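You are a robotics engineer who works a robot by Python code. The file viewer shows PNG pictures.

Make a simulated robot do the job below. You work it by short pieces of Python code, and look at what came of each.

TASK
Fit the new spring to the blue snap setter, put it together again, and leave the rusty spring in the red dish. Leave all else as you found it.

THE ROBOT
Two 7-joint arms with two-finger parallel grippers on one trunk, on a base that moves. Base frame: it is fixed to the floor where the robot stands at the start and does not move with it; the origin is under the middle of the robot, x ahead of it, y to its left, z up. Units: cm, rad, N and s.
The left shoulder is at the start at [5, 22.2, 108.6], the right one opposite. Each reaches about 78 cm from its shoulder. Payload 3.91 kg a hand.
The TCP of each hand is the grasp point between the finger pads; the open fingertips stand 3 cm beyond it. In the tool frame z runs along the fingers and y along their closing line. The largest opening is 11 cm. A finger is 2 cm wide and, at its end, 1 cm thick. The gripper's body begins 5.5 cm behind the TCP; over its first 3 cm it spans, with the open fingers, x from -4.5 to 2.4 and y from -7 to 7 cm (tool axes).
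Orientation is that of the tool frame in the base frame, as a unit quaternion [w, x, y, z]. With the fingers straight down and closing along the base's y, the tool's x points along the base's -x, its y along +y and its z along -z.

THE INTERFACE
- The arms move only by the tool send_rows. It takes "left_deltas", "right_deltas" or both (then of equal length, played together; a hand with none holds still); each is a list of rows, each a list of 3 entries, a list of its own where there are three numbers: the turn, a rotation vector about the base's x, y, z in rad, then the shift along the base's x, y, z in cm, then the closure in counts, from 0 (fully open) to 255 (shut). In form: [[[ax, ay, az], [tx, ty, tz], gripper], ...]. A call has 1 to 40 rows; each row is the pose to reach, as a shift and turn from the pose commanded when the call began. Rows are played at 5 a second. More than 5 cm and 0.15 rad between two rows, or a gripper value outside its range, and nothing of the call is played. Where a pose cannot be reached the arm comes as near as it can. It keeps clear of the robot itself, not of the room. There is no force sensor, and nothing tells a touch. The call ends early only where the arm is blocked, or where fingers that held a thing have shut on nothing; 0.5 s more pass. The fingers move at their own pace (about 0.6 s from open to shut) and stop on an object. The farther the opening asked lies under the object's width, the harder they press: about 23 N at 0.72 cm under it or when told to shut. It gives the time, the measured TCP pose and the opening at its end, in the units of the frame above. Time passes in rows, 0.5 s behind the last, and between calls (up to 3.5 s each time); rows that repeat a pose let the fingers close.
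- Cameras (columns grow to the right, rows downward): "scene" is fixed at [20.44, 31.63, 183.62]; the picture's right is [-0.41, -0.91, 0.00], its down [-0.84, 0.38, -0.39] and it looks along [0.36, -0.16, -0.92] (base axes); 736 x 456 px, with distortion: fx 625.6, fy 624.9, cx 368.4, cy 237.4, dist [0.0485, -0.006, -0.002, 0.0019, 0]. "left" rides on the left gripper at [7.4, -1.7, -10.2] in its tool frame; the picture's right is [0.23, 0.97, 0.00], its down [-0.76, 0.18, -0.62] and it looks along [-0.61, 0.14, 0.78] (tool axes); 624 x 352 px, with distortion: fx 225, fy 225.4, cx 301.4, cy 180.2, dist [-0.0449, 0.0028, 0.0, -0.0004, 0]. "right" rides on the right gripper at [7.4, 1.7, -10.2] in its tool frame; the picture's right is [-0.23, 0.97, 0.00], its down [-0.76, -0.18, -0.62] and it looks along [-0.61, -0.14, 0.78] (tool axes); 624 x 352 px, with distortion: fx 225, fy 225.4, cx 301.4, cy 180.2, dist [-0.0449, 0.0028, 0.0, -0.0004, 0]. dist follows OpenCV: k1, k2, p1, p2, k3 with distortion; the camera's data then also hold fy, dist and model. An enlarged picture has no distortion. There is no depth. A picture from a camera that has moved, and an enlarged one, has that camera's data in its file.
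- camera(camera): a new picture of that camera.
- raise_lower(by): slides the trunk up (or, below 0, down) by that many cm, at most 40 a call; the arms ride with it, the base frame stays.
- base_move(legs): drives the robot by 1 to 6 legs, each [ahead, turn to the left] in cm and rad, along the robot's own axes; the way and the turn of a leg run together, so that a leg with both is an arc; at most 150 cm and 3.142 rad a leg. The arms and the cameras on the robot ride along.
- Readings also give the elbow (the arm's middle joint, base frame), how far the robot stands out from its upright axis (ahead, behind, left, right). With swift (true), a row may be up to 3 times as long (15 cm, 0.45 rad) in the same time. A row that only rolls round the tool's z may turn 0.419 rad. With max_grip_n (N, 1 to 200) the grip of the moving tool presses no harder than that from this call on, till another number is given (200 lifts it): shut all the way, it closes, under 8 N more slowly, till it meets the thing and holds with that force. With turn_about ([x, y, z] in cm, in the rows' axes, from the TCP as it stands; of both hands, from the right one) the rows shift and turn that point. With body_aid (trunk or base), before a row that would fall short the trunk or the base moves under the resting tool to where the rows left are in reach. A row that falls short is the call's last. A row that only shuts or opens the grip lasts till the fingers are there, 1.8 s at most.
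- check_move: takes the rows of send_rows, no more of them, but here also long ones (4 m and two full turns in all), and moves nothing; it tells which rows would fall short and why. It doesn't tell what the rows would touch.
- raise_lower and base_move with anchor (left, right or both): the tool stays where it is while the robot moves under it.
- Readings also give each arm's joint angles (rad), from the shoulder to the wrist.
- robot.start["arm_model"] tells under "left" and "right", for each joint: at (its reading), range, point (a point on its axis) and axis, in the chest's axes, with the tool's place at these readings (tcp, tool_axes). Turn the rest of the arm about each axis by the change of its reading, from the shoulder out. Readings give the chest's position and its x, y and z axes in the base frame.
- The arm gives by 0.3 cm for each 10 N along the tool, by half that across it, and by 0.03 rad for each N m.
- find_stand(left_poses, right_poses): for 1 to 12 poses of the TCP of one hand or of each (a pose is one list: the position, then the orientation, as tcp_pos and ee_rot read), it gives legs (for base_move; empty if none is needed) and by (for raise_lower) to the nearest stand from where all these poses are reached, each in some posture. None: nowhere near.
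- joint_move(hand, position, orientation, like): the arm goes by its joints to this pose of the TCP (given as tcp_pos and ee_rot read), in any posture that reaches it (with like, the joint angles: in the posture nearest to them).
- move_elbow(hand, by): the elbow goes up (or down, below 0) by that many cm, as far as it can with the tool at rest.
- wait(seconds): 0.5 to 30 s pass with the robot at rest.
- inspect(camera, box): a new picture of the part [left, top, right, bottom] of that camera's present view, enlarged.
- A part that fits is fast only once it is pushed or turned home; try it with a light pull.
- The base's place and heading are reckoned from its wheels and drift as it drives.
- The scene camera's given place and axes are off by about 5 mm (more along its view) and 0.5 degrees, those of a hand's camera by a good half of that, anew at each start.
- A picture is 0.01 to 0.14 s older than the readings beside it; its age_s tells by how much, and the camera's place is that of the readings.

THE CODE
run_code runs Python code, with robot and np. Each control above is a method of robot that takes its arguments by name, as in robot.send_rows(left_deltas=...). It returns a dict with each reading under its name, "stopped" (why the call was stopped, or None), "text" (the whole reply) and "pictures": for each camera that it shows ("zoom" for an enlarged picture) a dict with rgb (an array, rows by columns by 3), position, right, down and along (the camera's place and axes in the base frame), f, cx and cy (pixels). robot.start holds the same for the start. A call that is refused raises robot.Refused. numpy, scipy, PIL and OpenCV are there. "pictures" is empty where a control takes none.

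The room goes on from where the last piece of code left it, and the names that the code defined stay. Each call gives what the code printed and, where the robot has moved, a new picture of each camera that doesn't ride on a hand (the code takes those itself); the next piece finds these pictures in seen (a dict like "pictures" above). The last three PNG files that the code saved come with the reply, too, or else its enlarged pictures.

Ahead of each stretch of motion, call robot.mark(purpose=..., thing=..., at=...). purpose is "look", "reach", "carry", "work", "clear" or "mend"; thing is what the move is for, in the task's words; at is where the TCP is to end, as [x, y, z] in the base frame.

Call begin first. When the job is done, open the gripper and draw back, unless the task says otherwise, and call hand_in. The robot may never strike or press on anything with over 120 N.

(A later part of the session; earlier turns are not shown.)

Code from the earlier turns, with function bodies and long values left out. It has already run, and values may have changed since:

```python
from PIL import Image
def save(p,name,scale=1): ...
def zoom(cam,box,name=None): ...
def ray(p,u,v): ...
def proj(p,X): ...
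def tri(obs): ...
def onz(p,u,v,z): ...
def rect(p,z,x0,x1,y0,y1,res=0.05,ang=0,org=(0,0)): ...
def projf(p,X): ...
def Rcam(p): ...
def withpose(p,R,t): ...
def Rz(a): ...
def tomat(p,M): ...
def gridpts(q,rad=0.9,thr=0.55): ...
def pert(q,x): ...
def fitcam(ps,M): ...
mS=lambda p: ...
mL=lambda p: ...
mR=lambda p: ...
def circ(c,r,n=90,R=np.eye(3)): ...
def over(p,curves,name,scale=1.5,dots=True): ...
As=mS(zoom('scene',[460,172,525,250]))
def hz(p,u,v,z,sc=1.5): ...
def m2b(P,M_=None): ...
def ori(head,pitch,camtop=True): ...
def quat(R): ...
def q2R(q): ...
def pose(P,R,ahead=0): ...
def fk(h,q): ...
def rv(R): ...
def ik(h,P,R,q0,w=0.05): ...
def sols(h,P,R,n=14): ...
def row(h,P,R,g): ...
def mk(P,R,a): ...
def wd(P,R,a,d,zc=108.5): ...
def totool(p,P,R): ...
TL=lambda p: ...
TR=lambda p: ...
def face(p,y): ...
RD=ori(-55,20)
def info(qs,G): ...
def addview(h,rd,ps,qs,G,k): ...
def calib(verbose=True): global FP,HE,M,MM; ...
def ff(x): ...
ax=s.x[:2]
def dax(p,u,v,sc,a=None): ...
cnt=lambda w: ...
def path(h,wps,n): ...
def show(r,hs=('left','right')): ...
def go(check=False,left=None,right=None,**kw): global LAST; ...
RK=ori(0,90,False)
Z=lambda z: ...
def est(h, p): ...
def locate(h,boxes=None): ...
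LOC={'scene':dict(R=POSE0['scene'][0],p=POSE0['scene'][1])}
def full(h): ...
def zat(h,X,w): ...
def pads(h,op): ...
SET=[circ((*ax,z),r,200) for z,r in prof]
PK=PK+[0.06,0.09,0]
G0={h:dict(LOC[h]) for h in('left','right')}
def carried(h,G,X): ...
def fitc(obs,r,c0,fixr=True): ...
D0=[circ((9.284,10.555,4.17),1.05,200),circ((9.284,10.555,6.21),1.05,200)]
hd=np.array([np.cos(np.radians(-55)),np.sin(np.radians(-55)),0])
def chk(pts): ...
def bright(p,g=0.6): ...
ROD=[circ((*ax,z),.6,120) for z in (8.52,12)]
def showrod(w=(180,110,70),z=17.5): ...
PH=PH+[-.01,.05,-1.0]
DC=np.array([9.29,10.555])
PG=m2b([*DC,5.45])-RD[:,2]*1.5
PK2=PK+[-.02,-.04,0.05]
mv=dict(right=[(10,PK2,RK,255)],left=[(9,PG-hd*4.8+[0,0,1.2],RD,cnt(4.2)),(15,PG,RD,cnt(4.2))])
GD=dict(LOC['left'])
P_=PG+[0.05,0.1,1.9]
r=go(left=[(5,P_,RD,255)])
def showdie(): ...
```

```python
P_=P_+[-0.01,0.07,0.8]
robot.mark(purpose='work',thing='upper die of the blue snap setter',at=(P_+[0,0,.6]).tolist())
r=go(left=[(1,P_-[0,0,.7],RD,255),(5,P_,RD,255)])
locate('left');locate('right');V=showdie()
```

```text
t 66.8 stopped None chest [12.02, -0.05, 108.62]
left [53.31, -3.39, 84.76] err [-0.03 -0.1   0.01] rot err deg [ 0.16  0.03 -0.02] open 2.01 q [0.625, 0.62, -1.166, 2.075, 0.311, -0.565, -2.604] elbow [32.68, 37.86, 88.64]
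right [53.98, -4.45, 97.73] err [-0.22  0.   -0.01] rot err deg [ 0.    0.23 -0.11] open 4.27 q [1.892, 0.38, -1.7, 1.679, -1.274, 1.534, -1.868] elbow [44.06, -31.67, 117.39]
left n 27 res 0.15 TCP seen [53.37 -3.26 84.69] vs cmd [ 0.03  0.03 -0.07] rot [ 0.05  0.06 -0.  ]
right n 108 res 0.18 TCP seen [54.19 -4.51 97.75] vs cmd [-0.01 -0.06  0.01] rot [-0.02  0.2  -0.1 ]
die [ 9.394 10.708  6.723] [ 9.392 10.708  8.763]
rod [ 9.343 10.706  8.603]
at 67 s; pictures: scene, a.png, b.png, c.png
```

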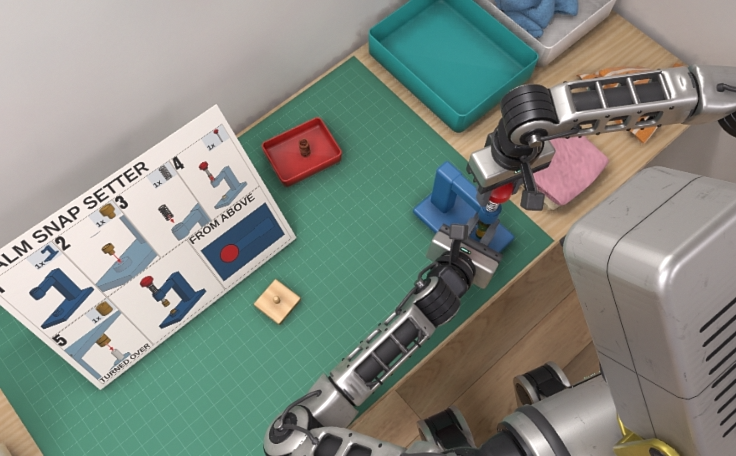

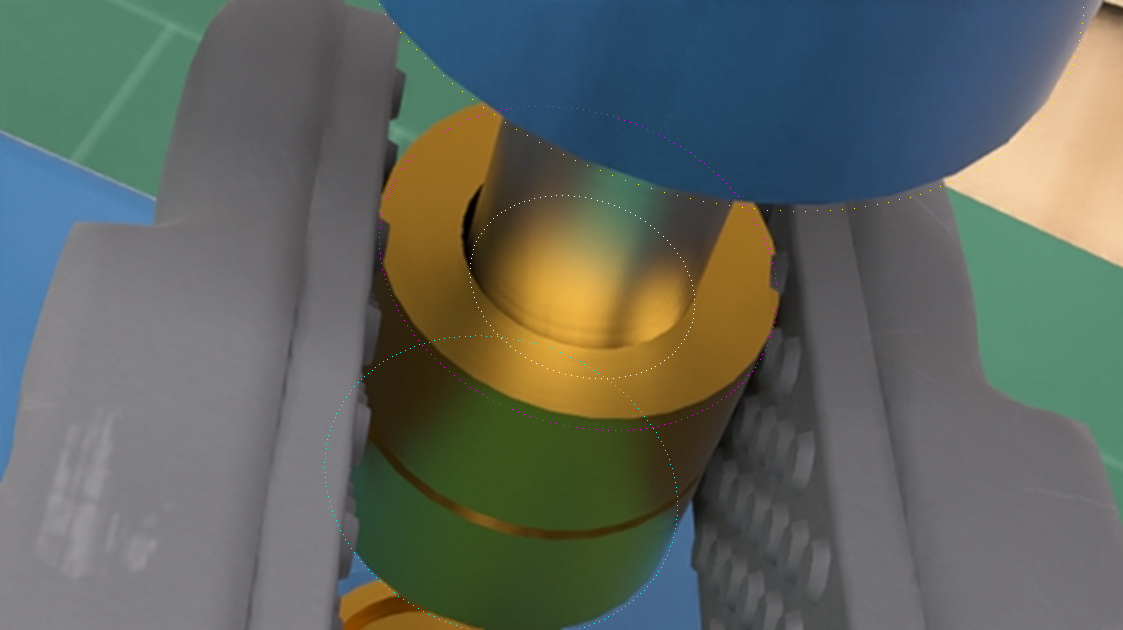

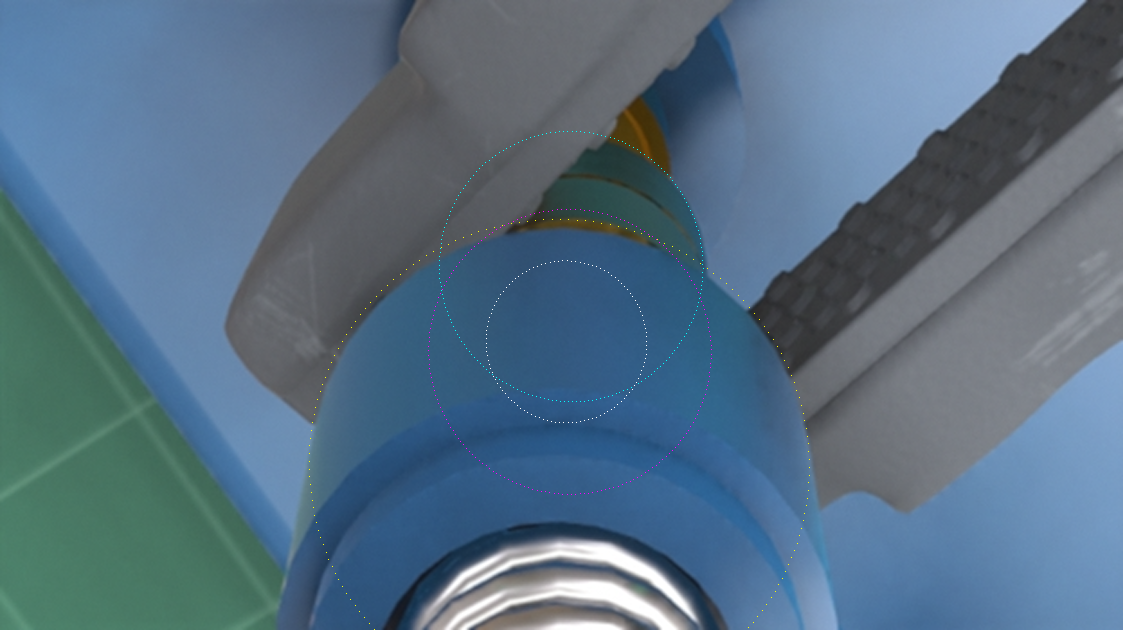

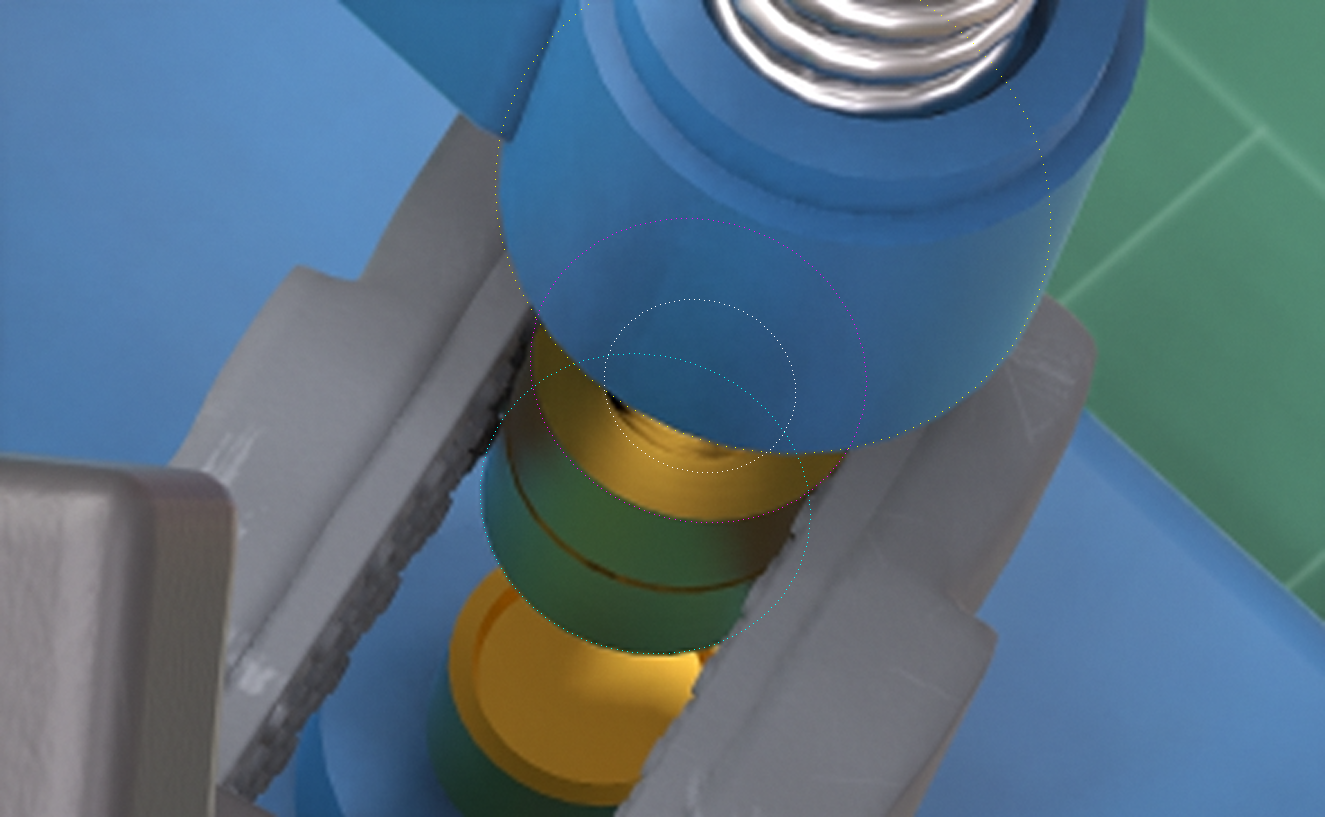

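```python
PL0=P_+[-0.02,-0.03,0.7];PR0=PK2.copy()
r=go(left=[(6,PL0+[0,0,0.3],RD,255)],right=[(2,PR0,RK,255),(6,PR0-[0,0,.55],RK,255)])
locate('left');locate('right');V=showdie()
over(zat('right',[*ax,16],260),[carried('right',G0['right'],c) for c in SET[6:]]+[pads('right',4.27)],'b.png',1.8)
```

```text
t 68.4 stopped None chest [12.01, -0.05, 108.62]
left [53.28, -3.39, 85.44] err [-0.04 -0.07 -0.31] rot err deg [0.26 0.51 0.19] open 2.01 q [0.644, 0.62, -1.168, 2.091, 0.33, -0.593, -2.595] elbow [32.92, 37.89, 88.86]
right [54.02, -4.45, 97.76] err [-0.18  0.    0.57] rot err deg [ 0.    0.11 -0.11] open 4.27 q [1.89, 0.379, -1.698, 1.677, -1.276, 1.534, -1.868] elbow [43.75, -31.43, 117.08]
left n 31 res 0.16 TCP seen [53.35 -3.3  85.36] vs cmd [ 0.03  0.02 -0.4 ] rot [0.24 0.56 0.11]
right n 101 res 0.2 TCP seen [54.22 -4.5  97.78] vs cmd [ 0.02 -0.05  0.59] rot [-0.05  0.09 -0.1 ]
die [ 9.346 10.69   7.382] [ 9.359 10.678  9.422]
rod [ 9.403 10.695  8.636]
at 68 s; pictures: scene, a.png, c.png, b.png
```

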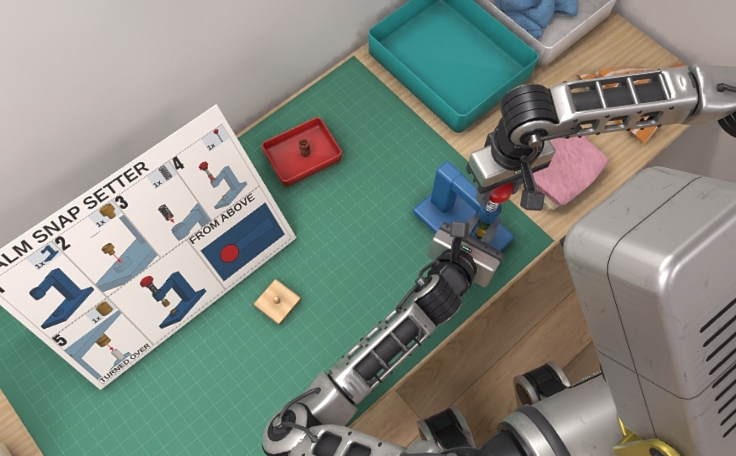

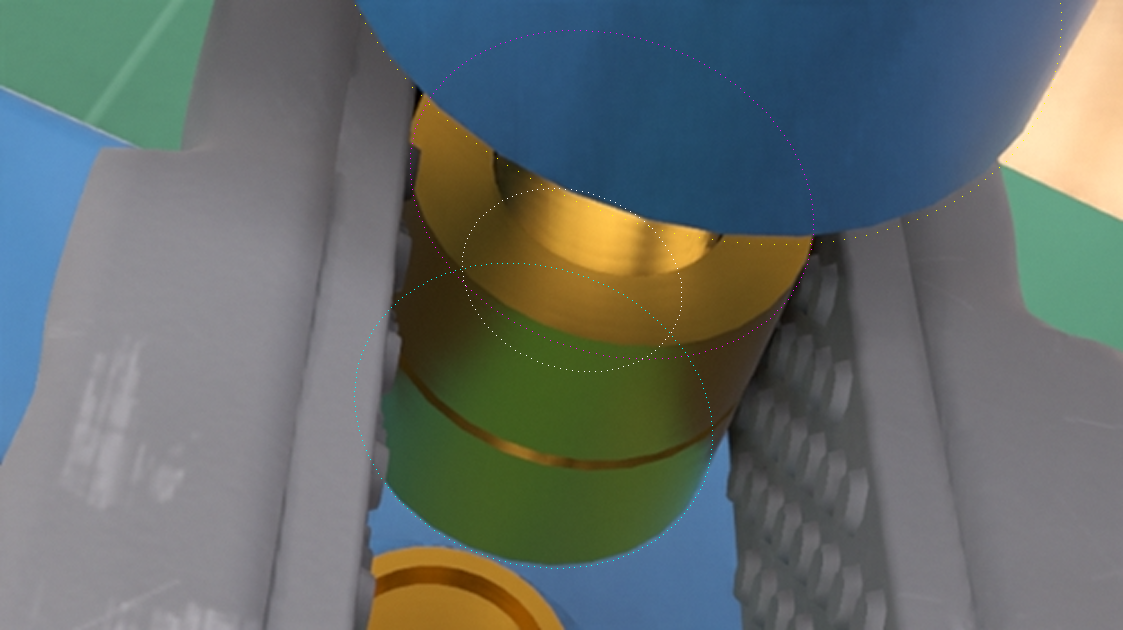

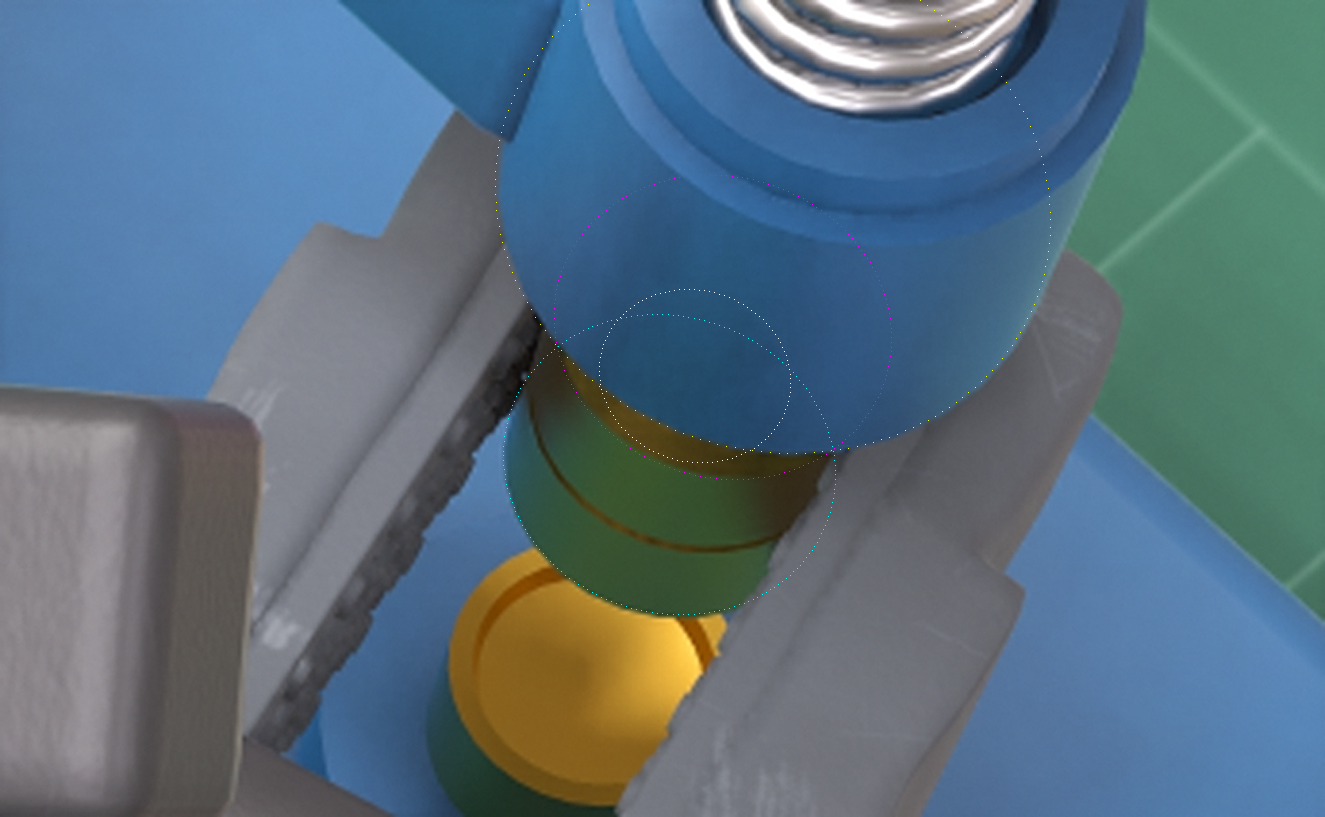

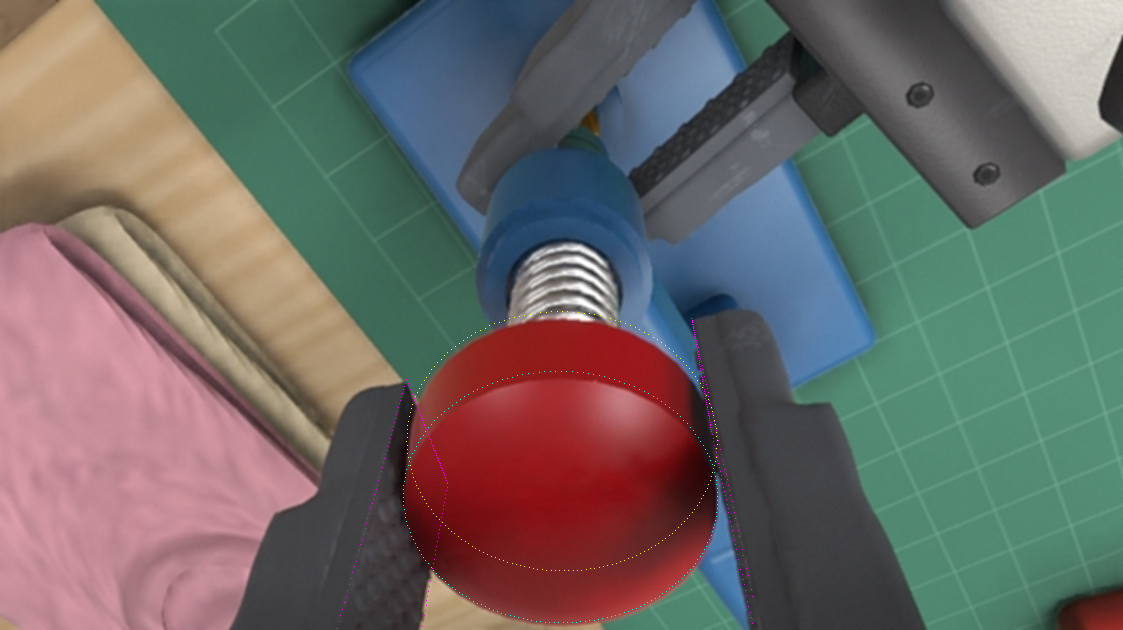

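```python
gap0=LOC['right']['Pt'][2]-LOC['left']['Pt'][2]
PLp=np.array([PL0[0],PL0[1],85.29]);PRp=np.array([PR0[0],PR0[1],97.93])
r=go(left=[(4,PLp,RD,255)],right=[(4,PRp,RK,255)])
locate('left');locate('right');V=showdie();print('gap',gap0,LOC['right']['Pt'][2]-LOC['left']['Pt'][2])
over(zat('right',[*ax,16],260),[carried('right',G0['right'],c) for c in SET[6:]]+[pads('right',4.27)],'b.png',1.8)
```

```text
t 69.3 stopped None chest [12.03, -0.02, 108.62]
left [53.29, -3.47, 85.58] err [-0.03 -0.15  0.29] rot err deg [-0.49 -0.39  0.14] open 2.01 q [0.634, 0.618, -1.161, 2.091, 0.307, -0.578, -2.594] elbow [32.54, 38.01, 88.73]
right [54.11, -4.55, 97.78] err [-0.09 -0.1  -0.15] rot err deg [-0.34  0.11 -0.11] open 4.27 q [1.894, 0.379, -1.698, 1.679, -1.272, 1.541, -1.868] elbow [43.9, -31.42, 117.42]
left n 29 res 0.14 TCP seen [53.36 -3.38 85.51] vs cmd [ 0.04 -0.06  0.22] rot [-0.48 -0.38  0.04]
right n 101 res 0.19 TCP seen [54.16 -4.53 97.98] vs cmd [-0.04 -0.08  0.05] rot [-0.36  0.1  -0.1 ]
die [ 9.356 10.57   7.563] [ 9.345 10.593  9.603]
rod [ 9.311 10.621  8.835]
gap 12.423398811778119 12.46943977906365
at 69 s; pictures: scene, a.png, c.png, b.png
```

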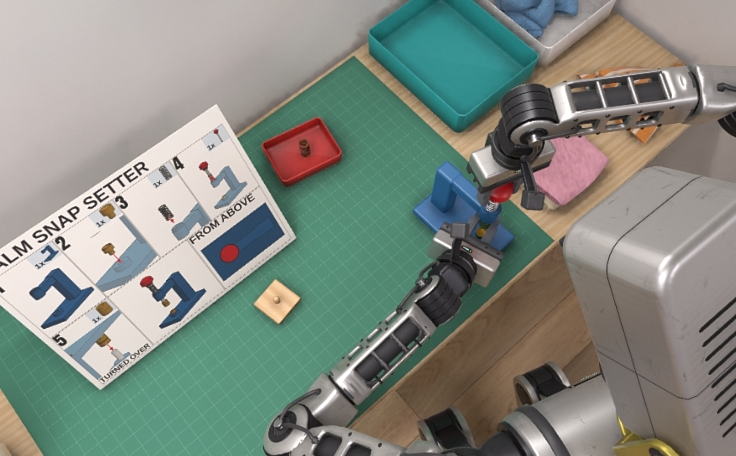

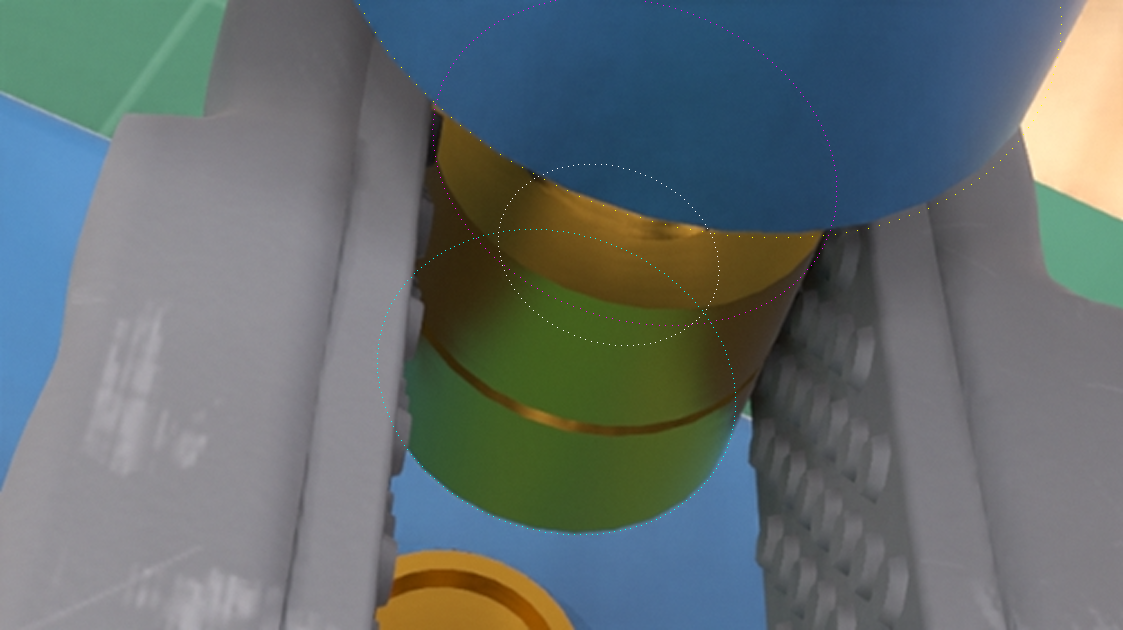

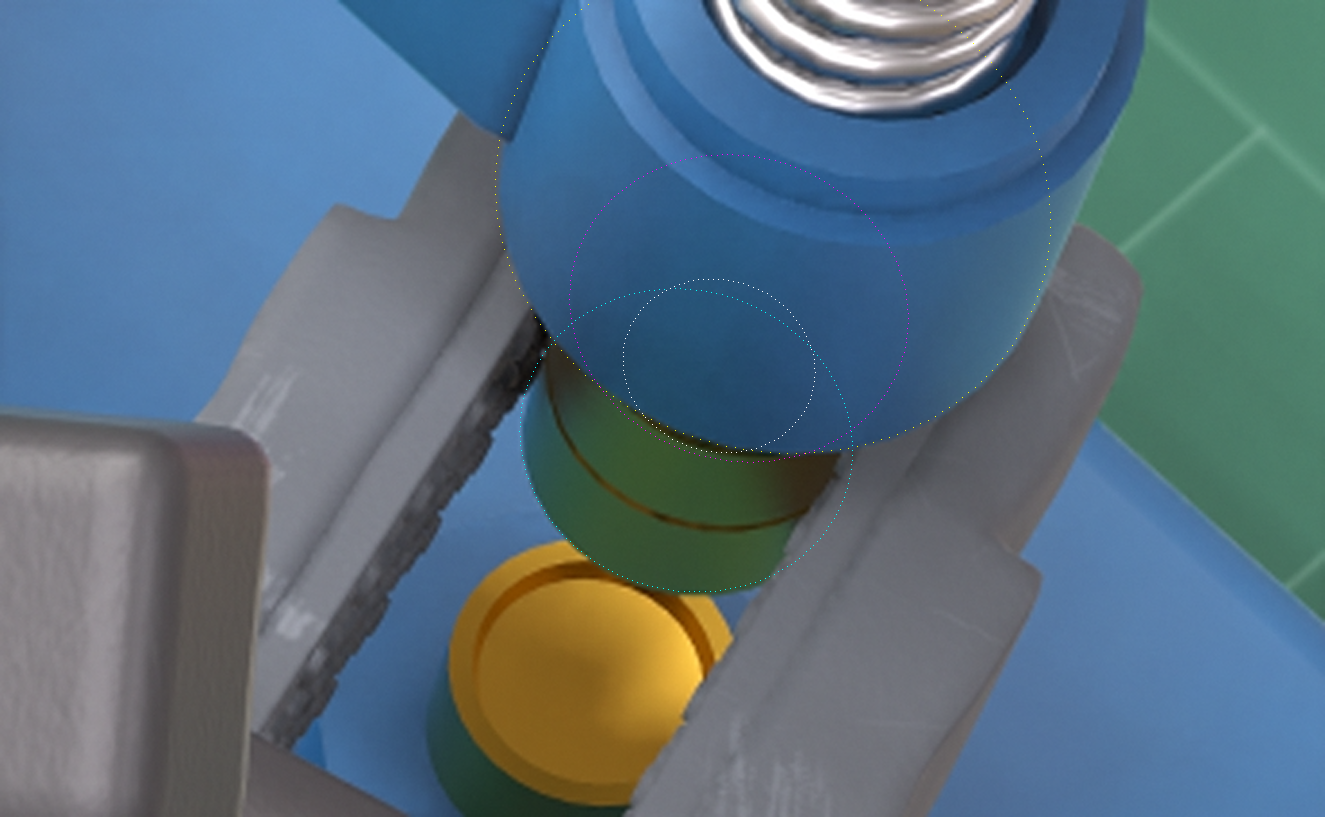

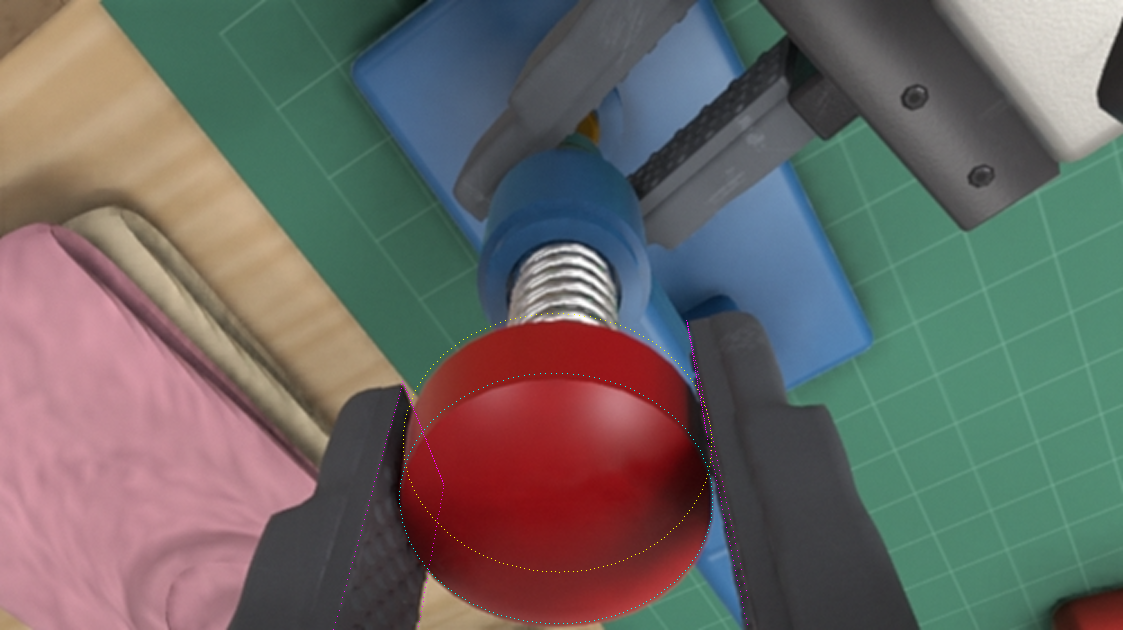

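```python
PLn=np.array([PL0[0],PL0[1],85.24]);PRn=np.array([PR0[0],PR0[1],97.66])
PLe=np.array([48.0,3.6,88.6]);PRe=PRn+[-2,-5,13]
mv=dict(left=[(2,PLn,RD,255),(4,PLn,RD,cnt(4.6)),(9,PLn-hd*4.5+[0,0,0.8],RD,cnt(5)),(14,PLe,RD,0)],
        right=[(2,PRn,RK,255),(3,PRn,RK,255),(5,PRn,RK,cnt(7)),(10,PRn+[0,0,7],RK,cnt(8)),(14,PRe,RK,0)])
if go(True,**mv):
    robot.mark(purpose='clear',thing='blue snap setter',at=PLe.tolist())
    r=go(**mv)
    locate('left');locate('right')
    over(zat('left',[*ax,10],260),SET[:6],'a.png',2)
    now=mS(zoom('scene',[460,172,525,250]))
    Image.fromarray(np.hstack([As['rgb'][:,200:540],now['rgb'][:,200:540]]).astype(np.uint8)).resize((1360,908),Image.LANCZOS).save('b.png')
    over(zat('left',[*ax,8.4],80),SET[:6],'c.png',1.6)
```

```text
left_deltas max step 1.3 0.0
right_deltas max step 2.7 0.0
every row is in reach
t 73.3 stopped None chest [12.01, -0.03, 108.64]
left [48.0, 3.57, 88.73] err [ 0.   -0.03  0.13] rot err deg [-0.23 -0.23  0.09] open 11.0 q [0.56, 0.935, -1.098, 2.395, 0.321, -0.56, -2.517] elbow [27.87, 45.21, 92.82]
right [52.12, -9.43, 110.7] err [-0.08  0.02  0.04] rot err deg [ 0.34 -0.11 -0.11] open 10.97 q [2.098, 0.499, -1.552, 1.635, -1.08, 1.796, -1.943] elbow [40.17, -34.75, 122.47]
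left n 81 res 0.15 TCP seen [48.05  3.53 88.72] vs cmd [ 0.05 -0.07  0.12] rot [-0.28 -0.18  0.09]
right n 186 res 0.12 TCP seen [ 52.13  -9.38 110.72] vs cmd [-0.07  0.07  0.06] rot [ 0.29 -0.04 -0.09]
at 73 s; pictures: scene, a.png, b.png, c.png
```

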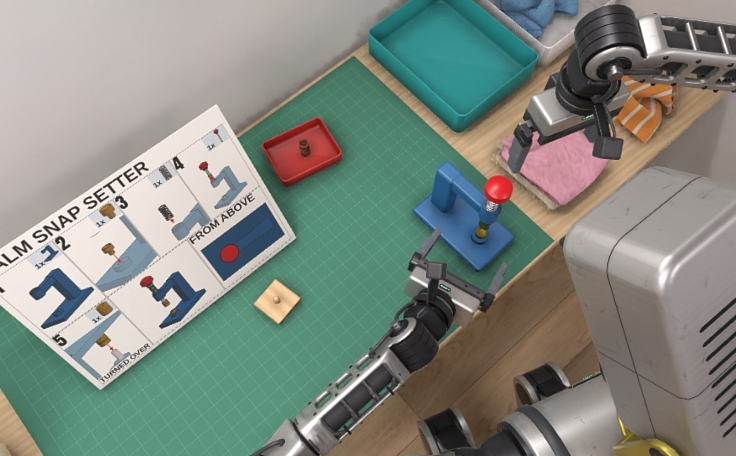

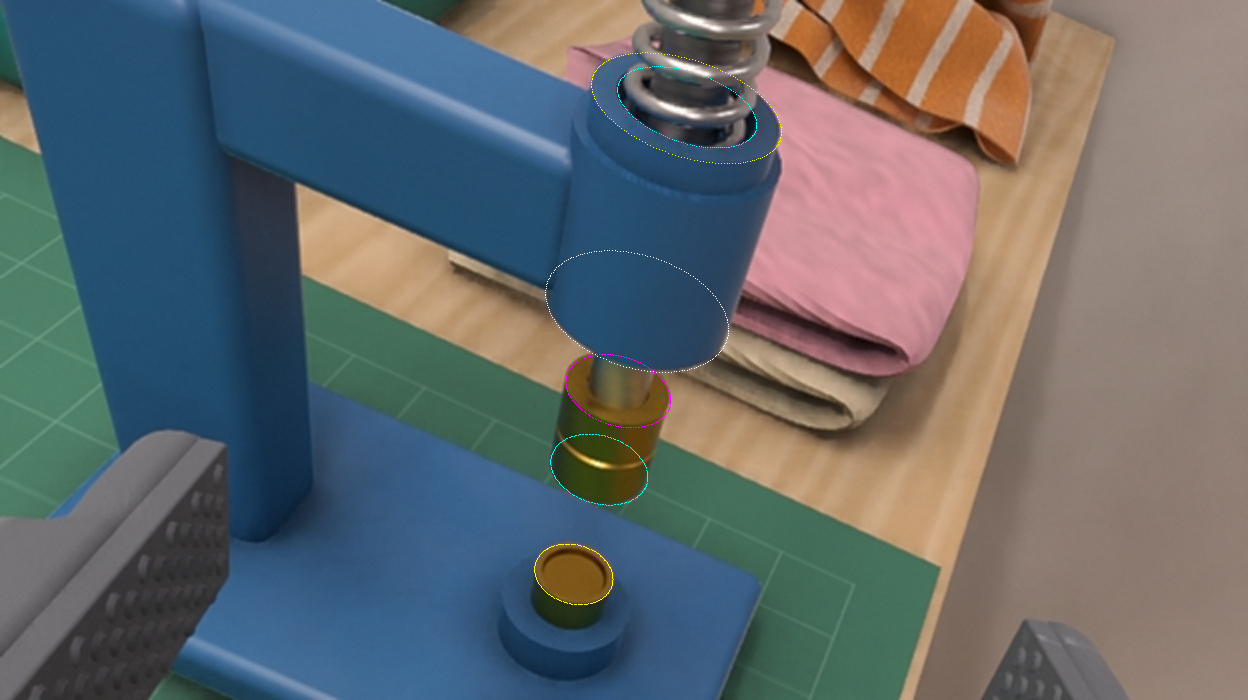

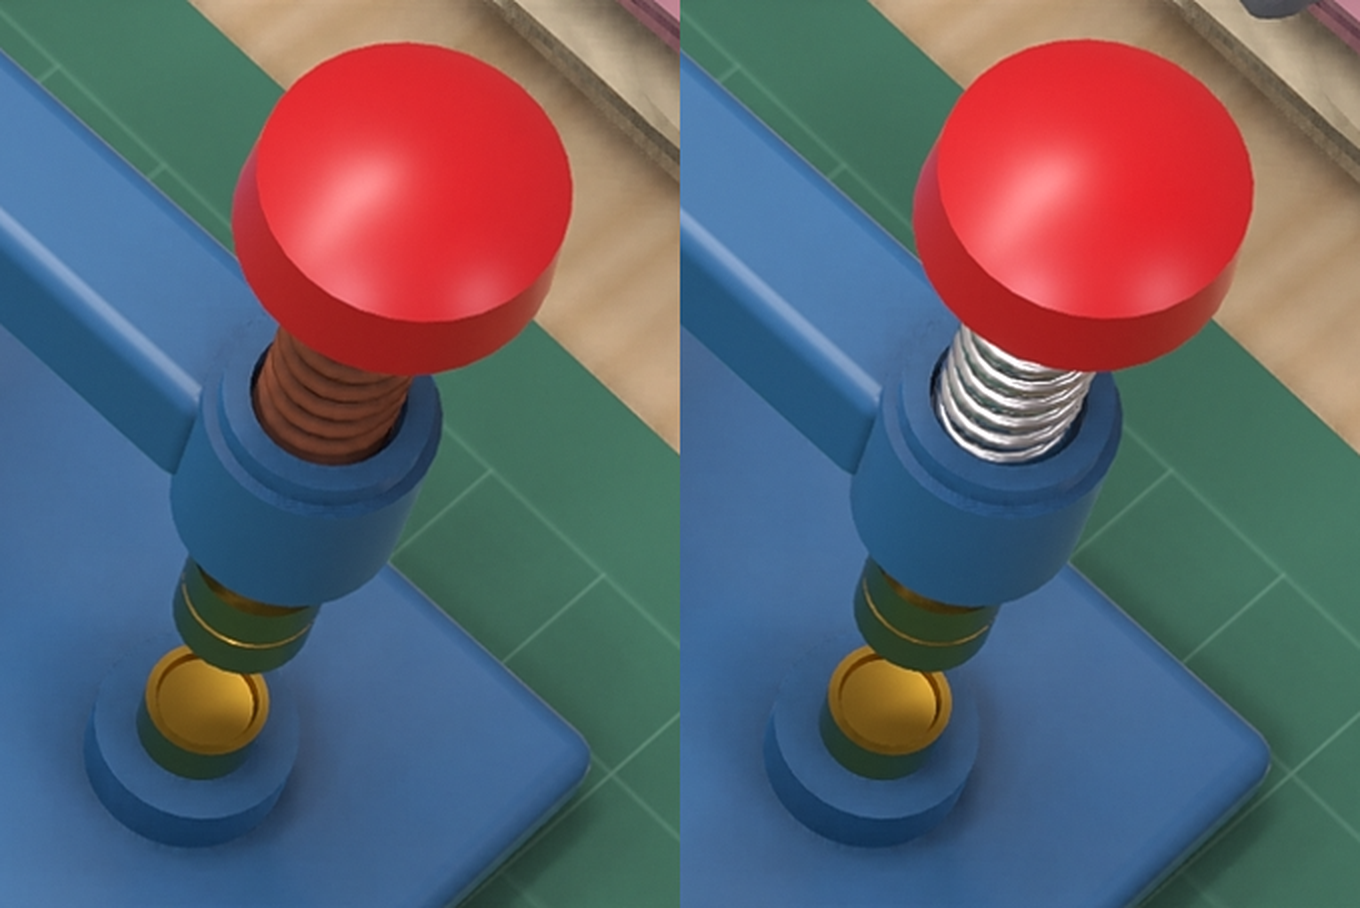

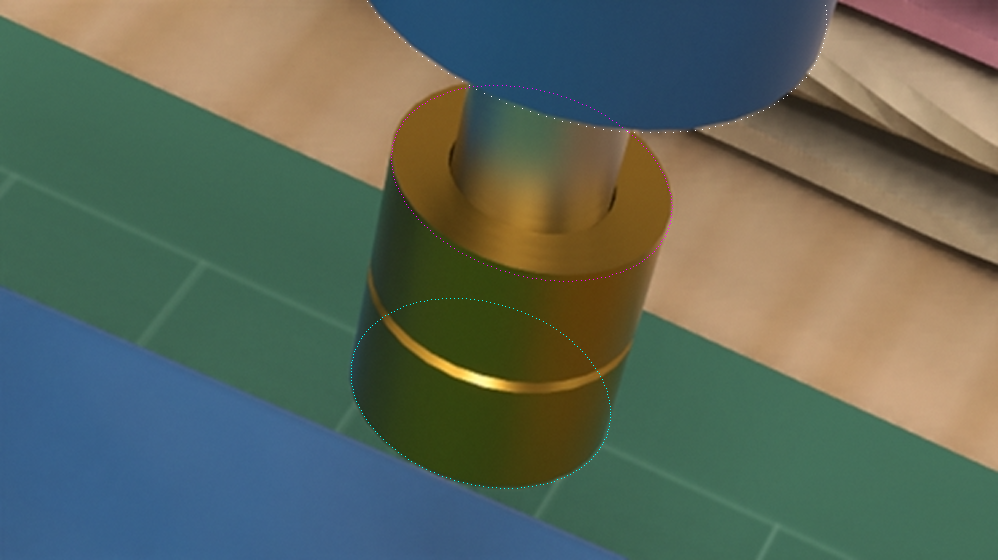

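Request:
hand_in()

```text
Handed in.
```

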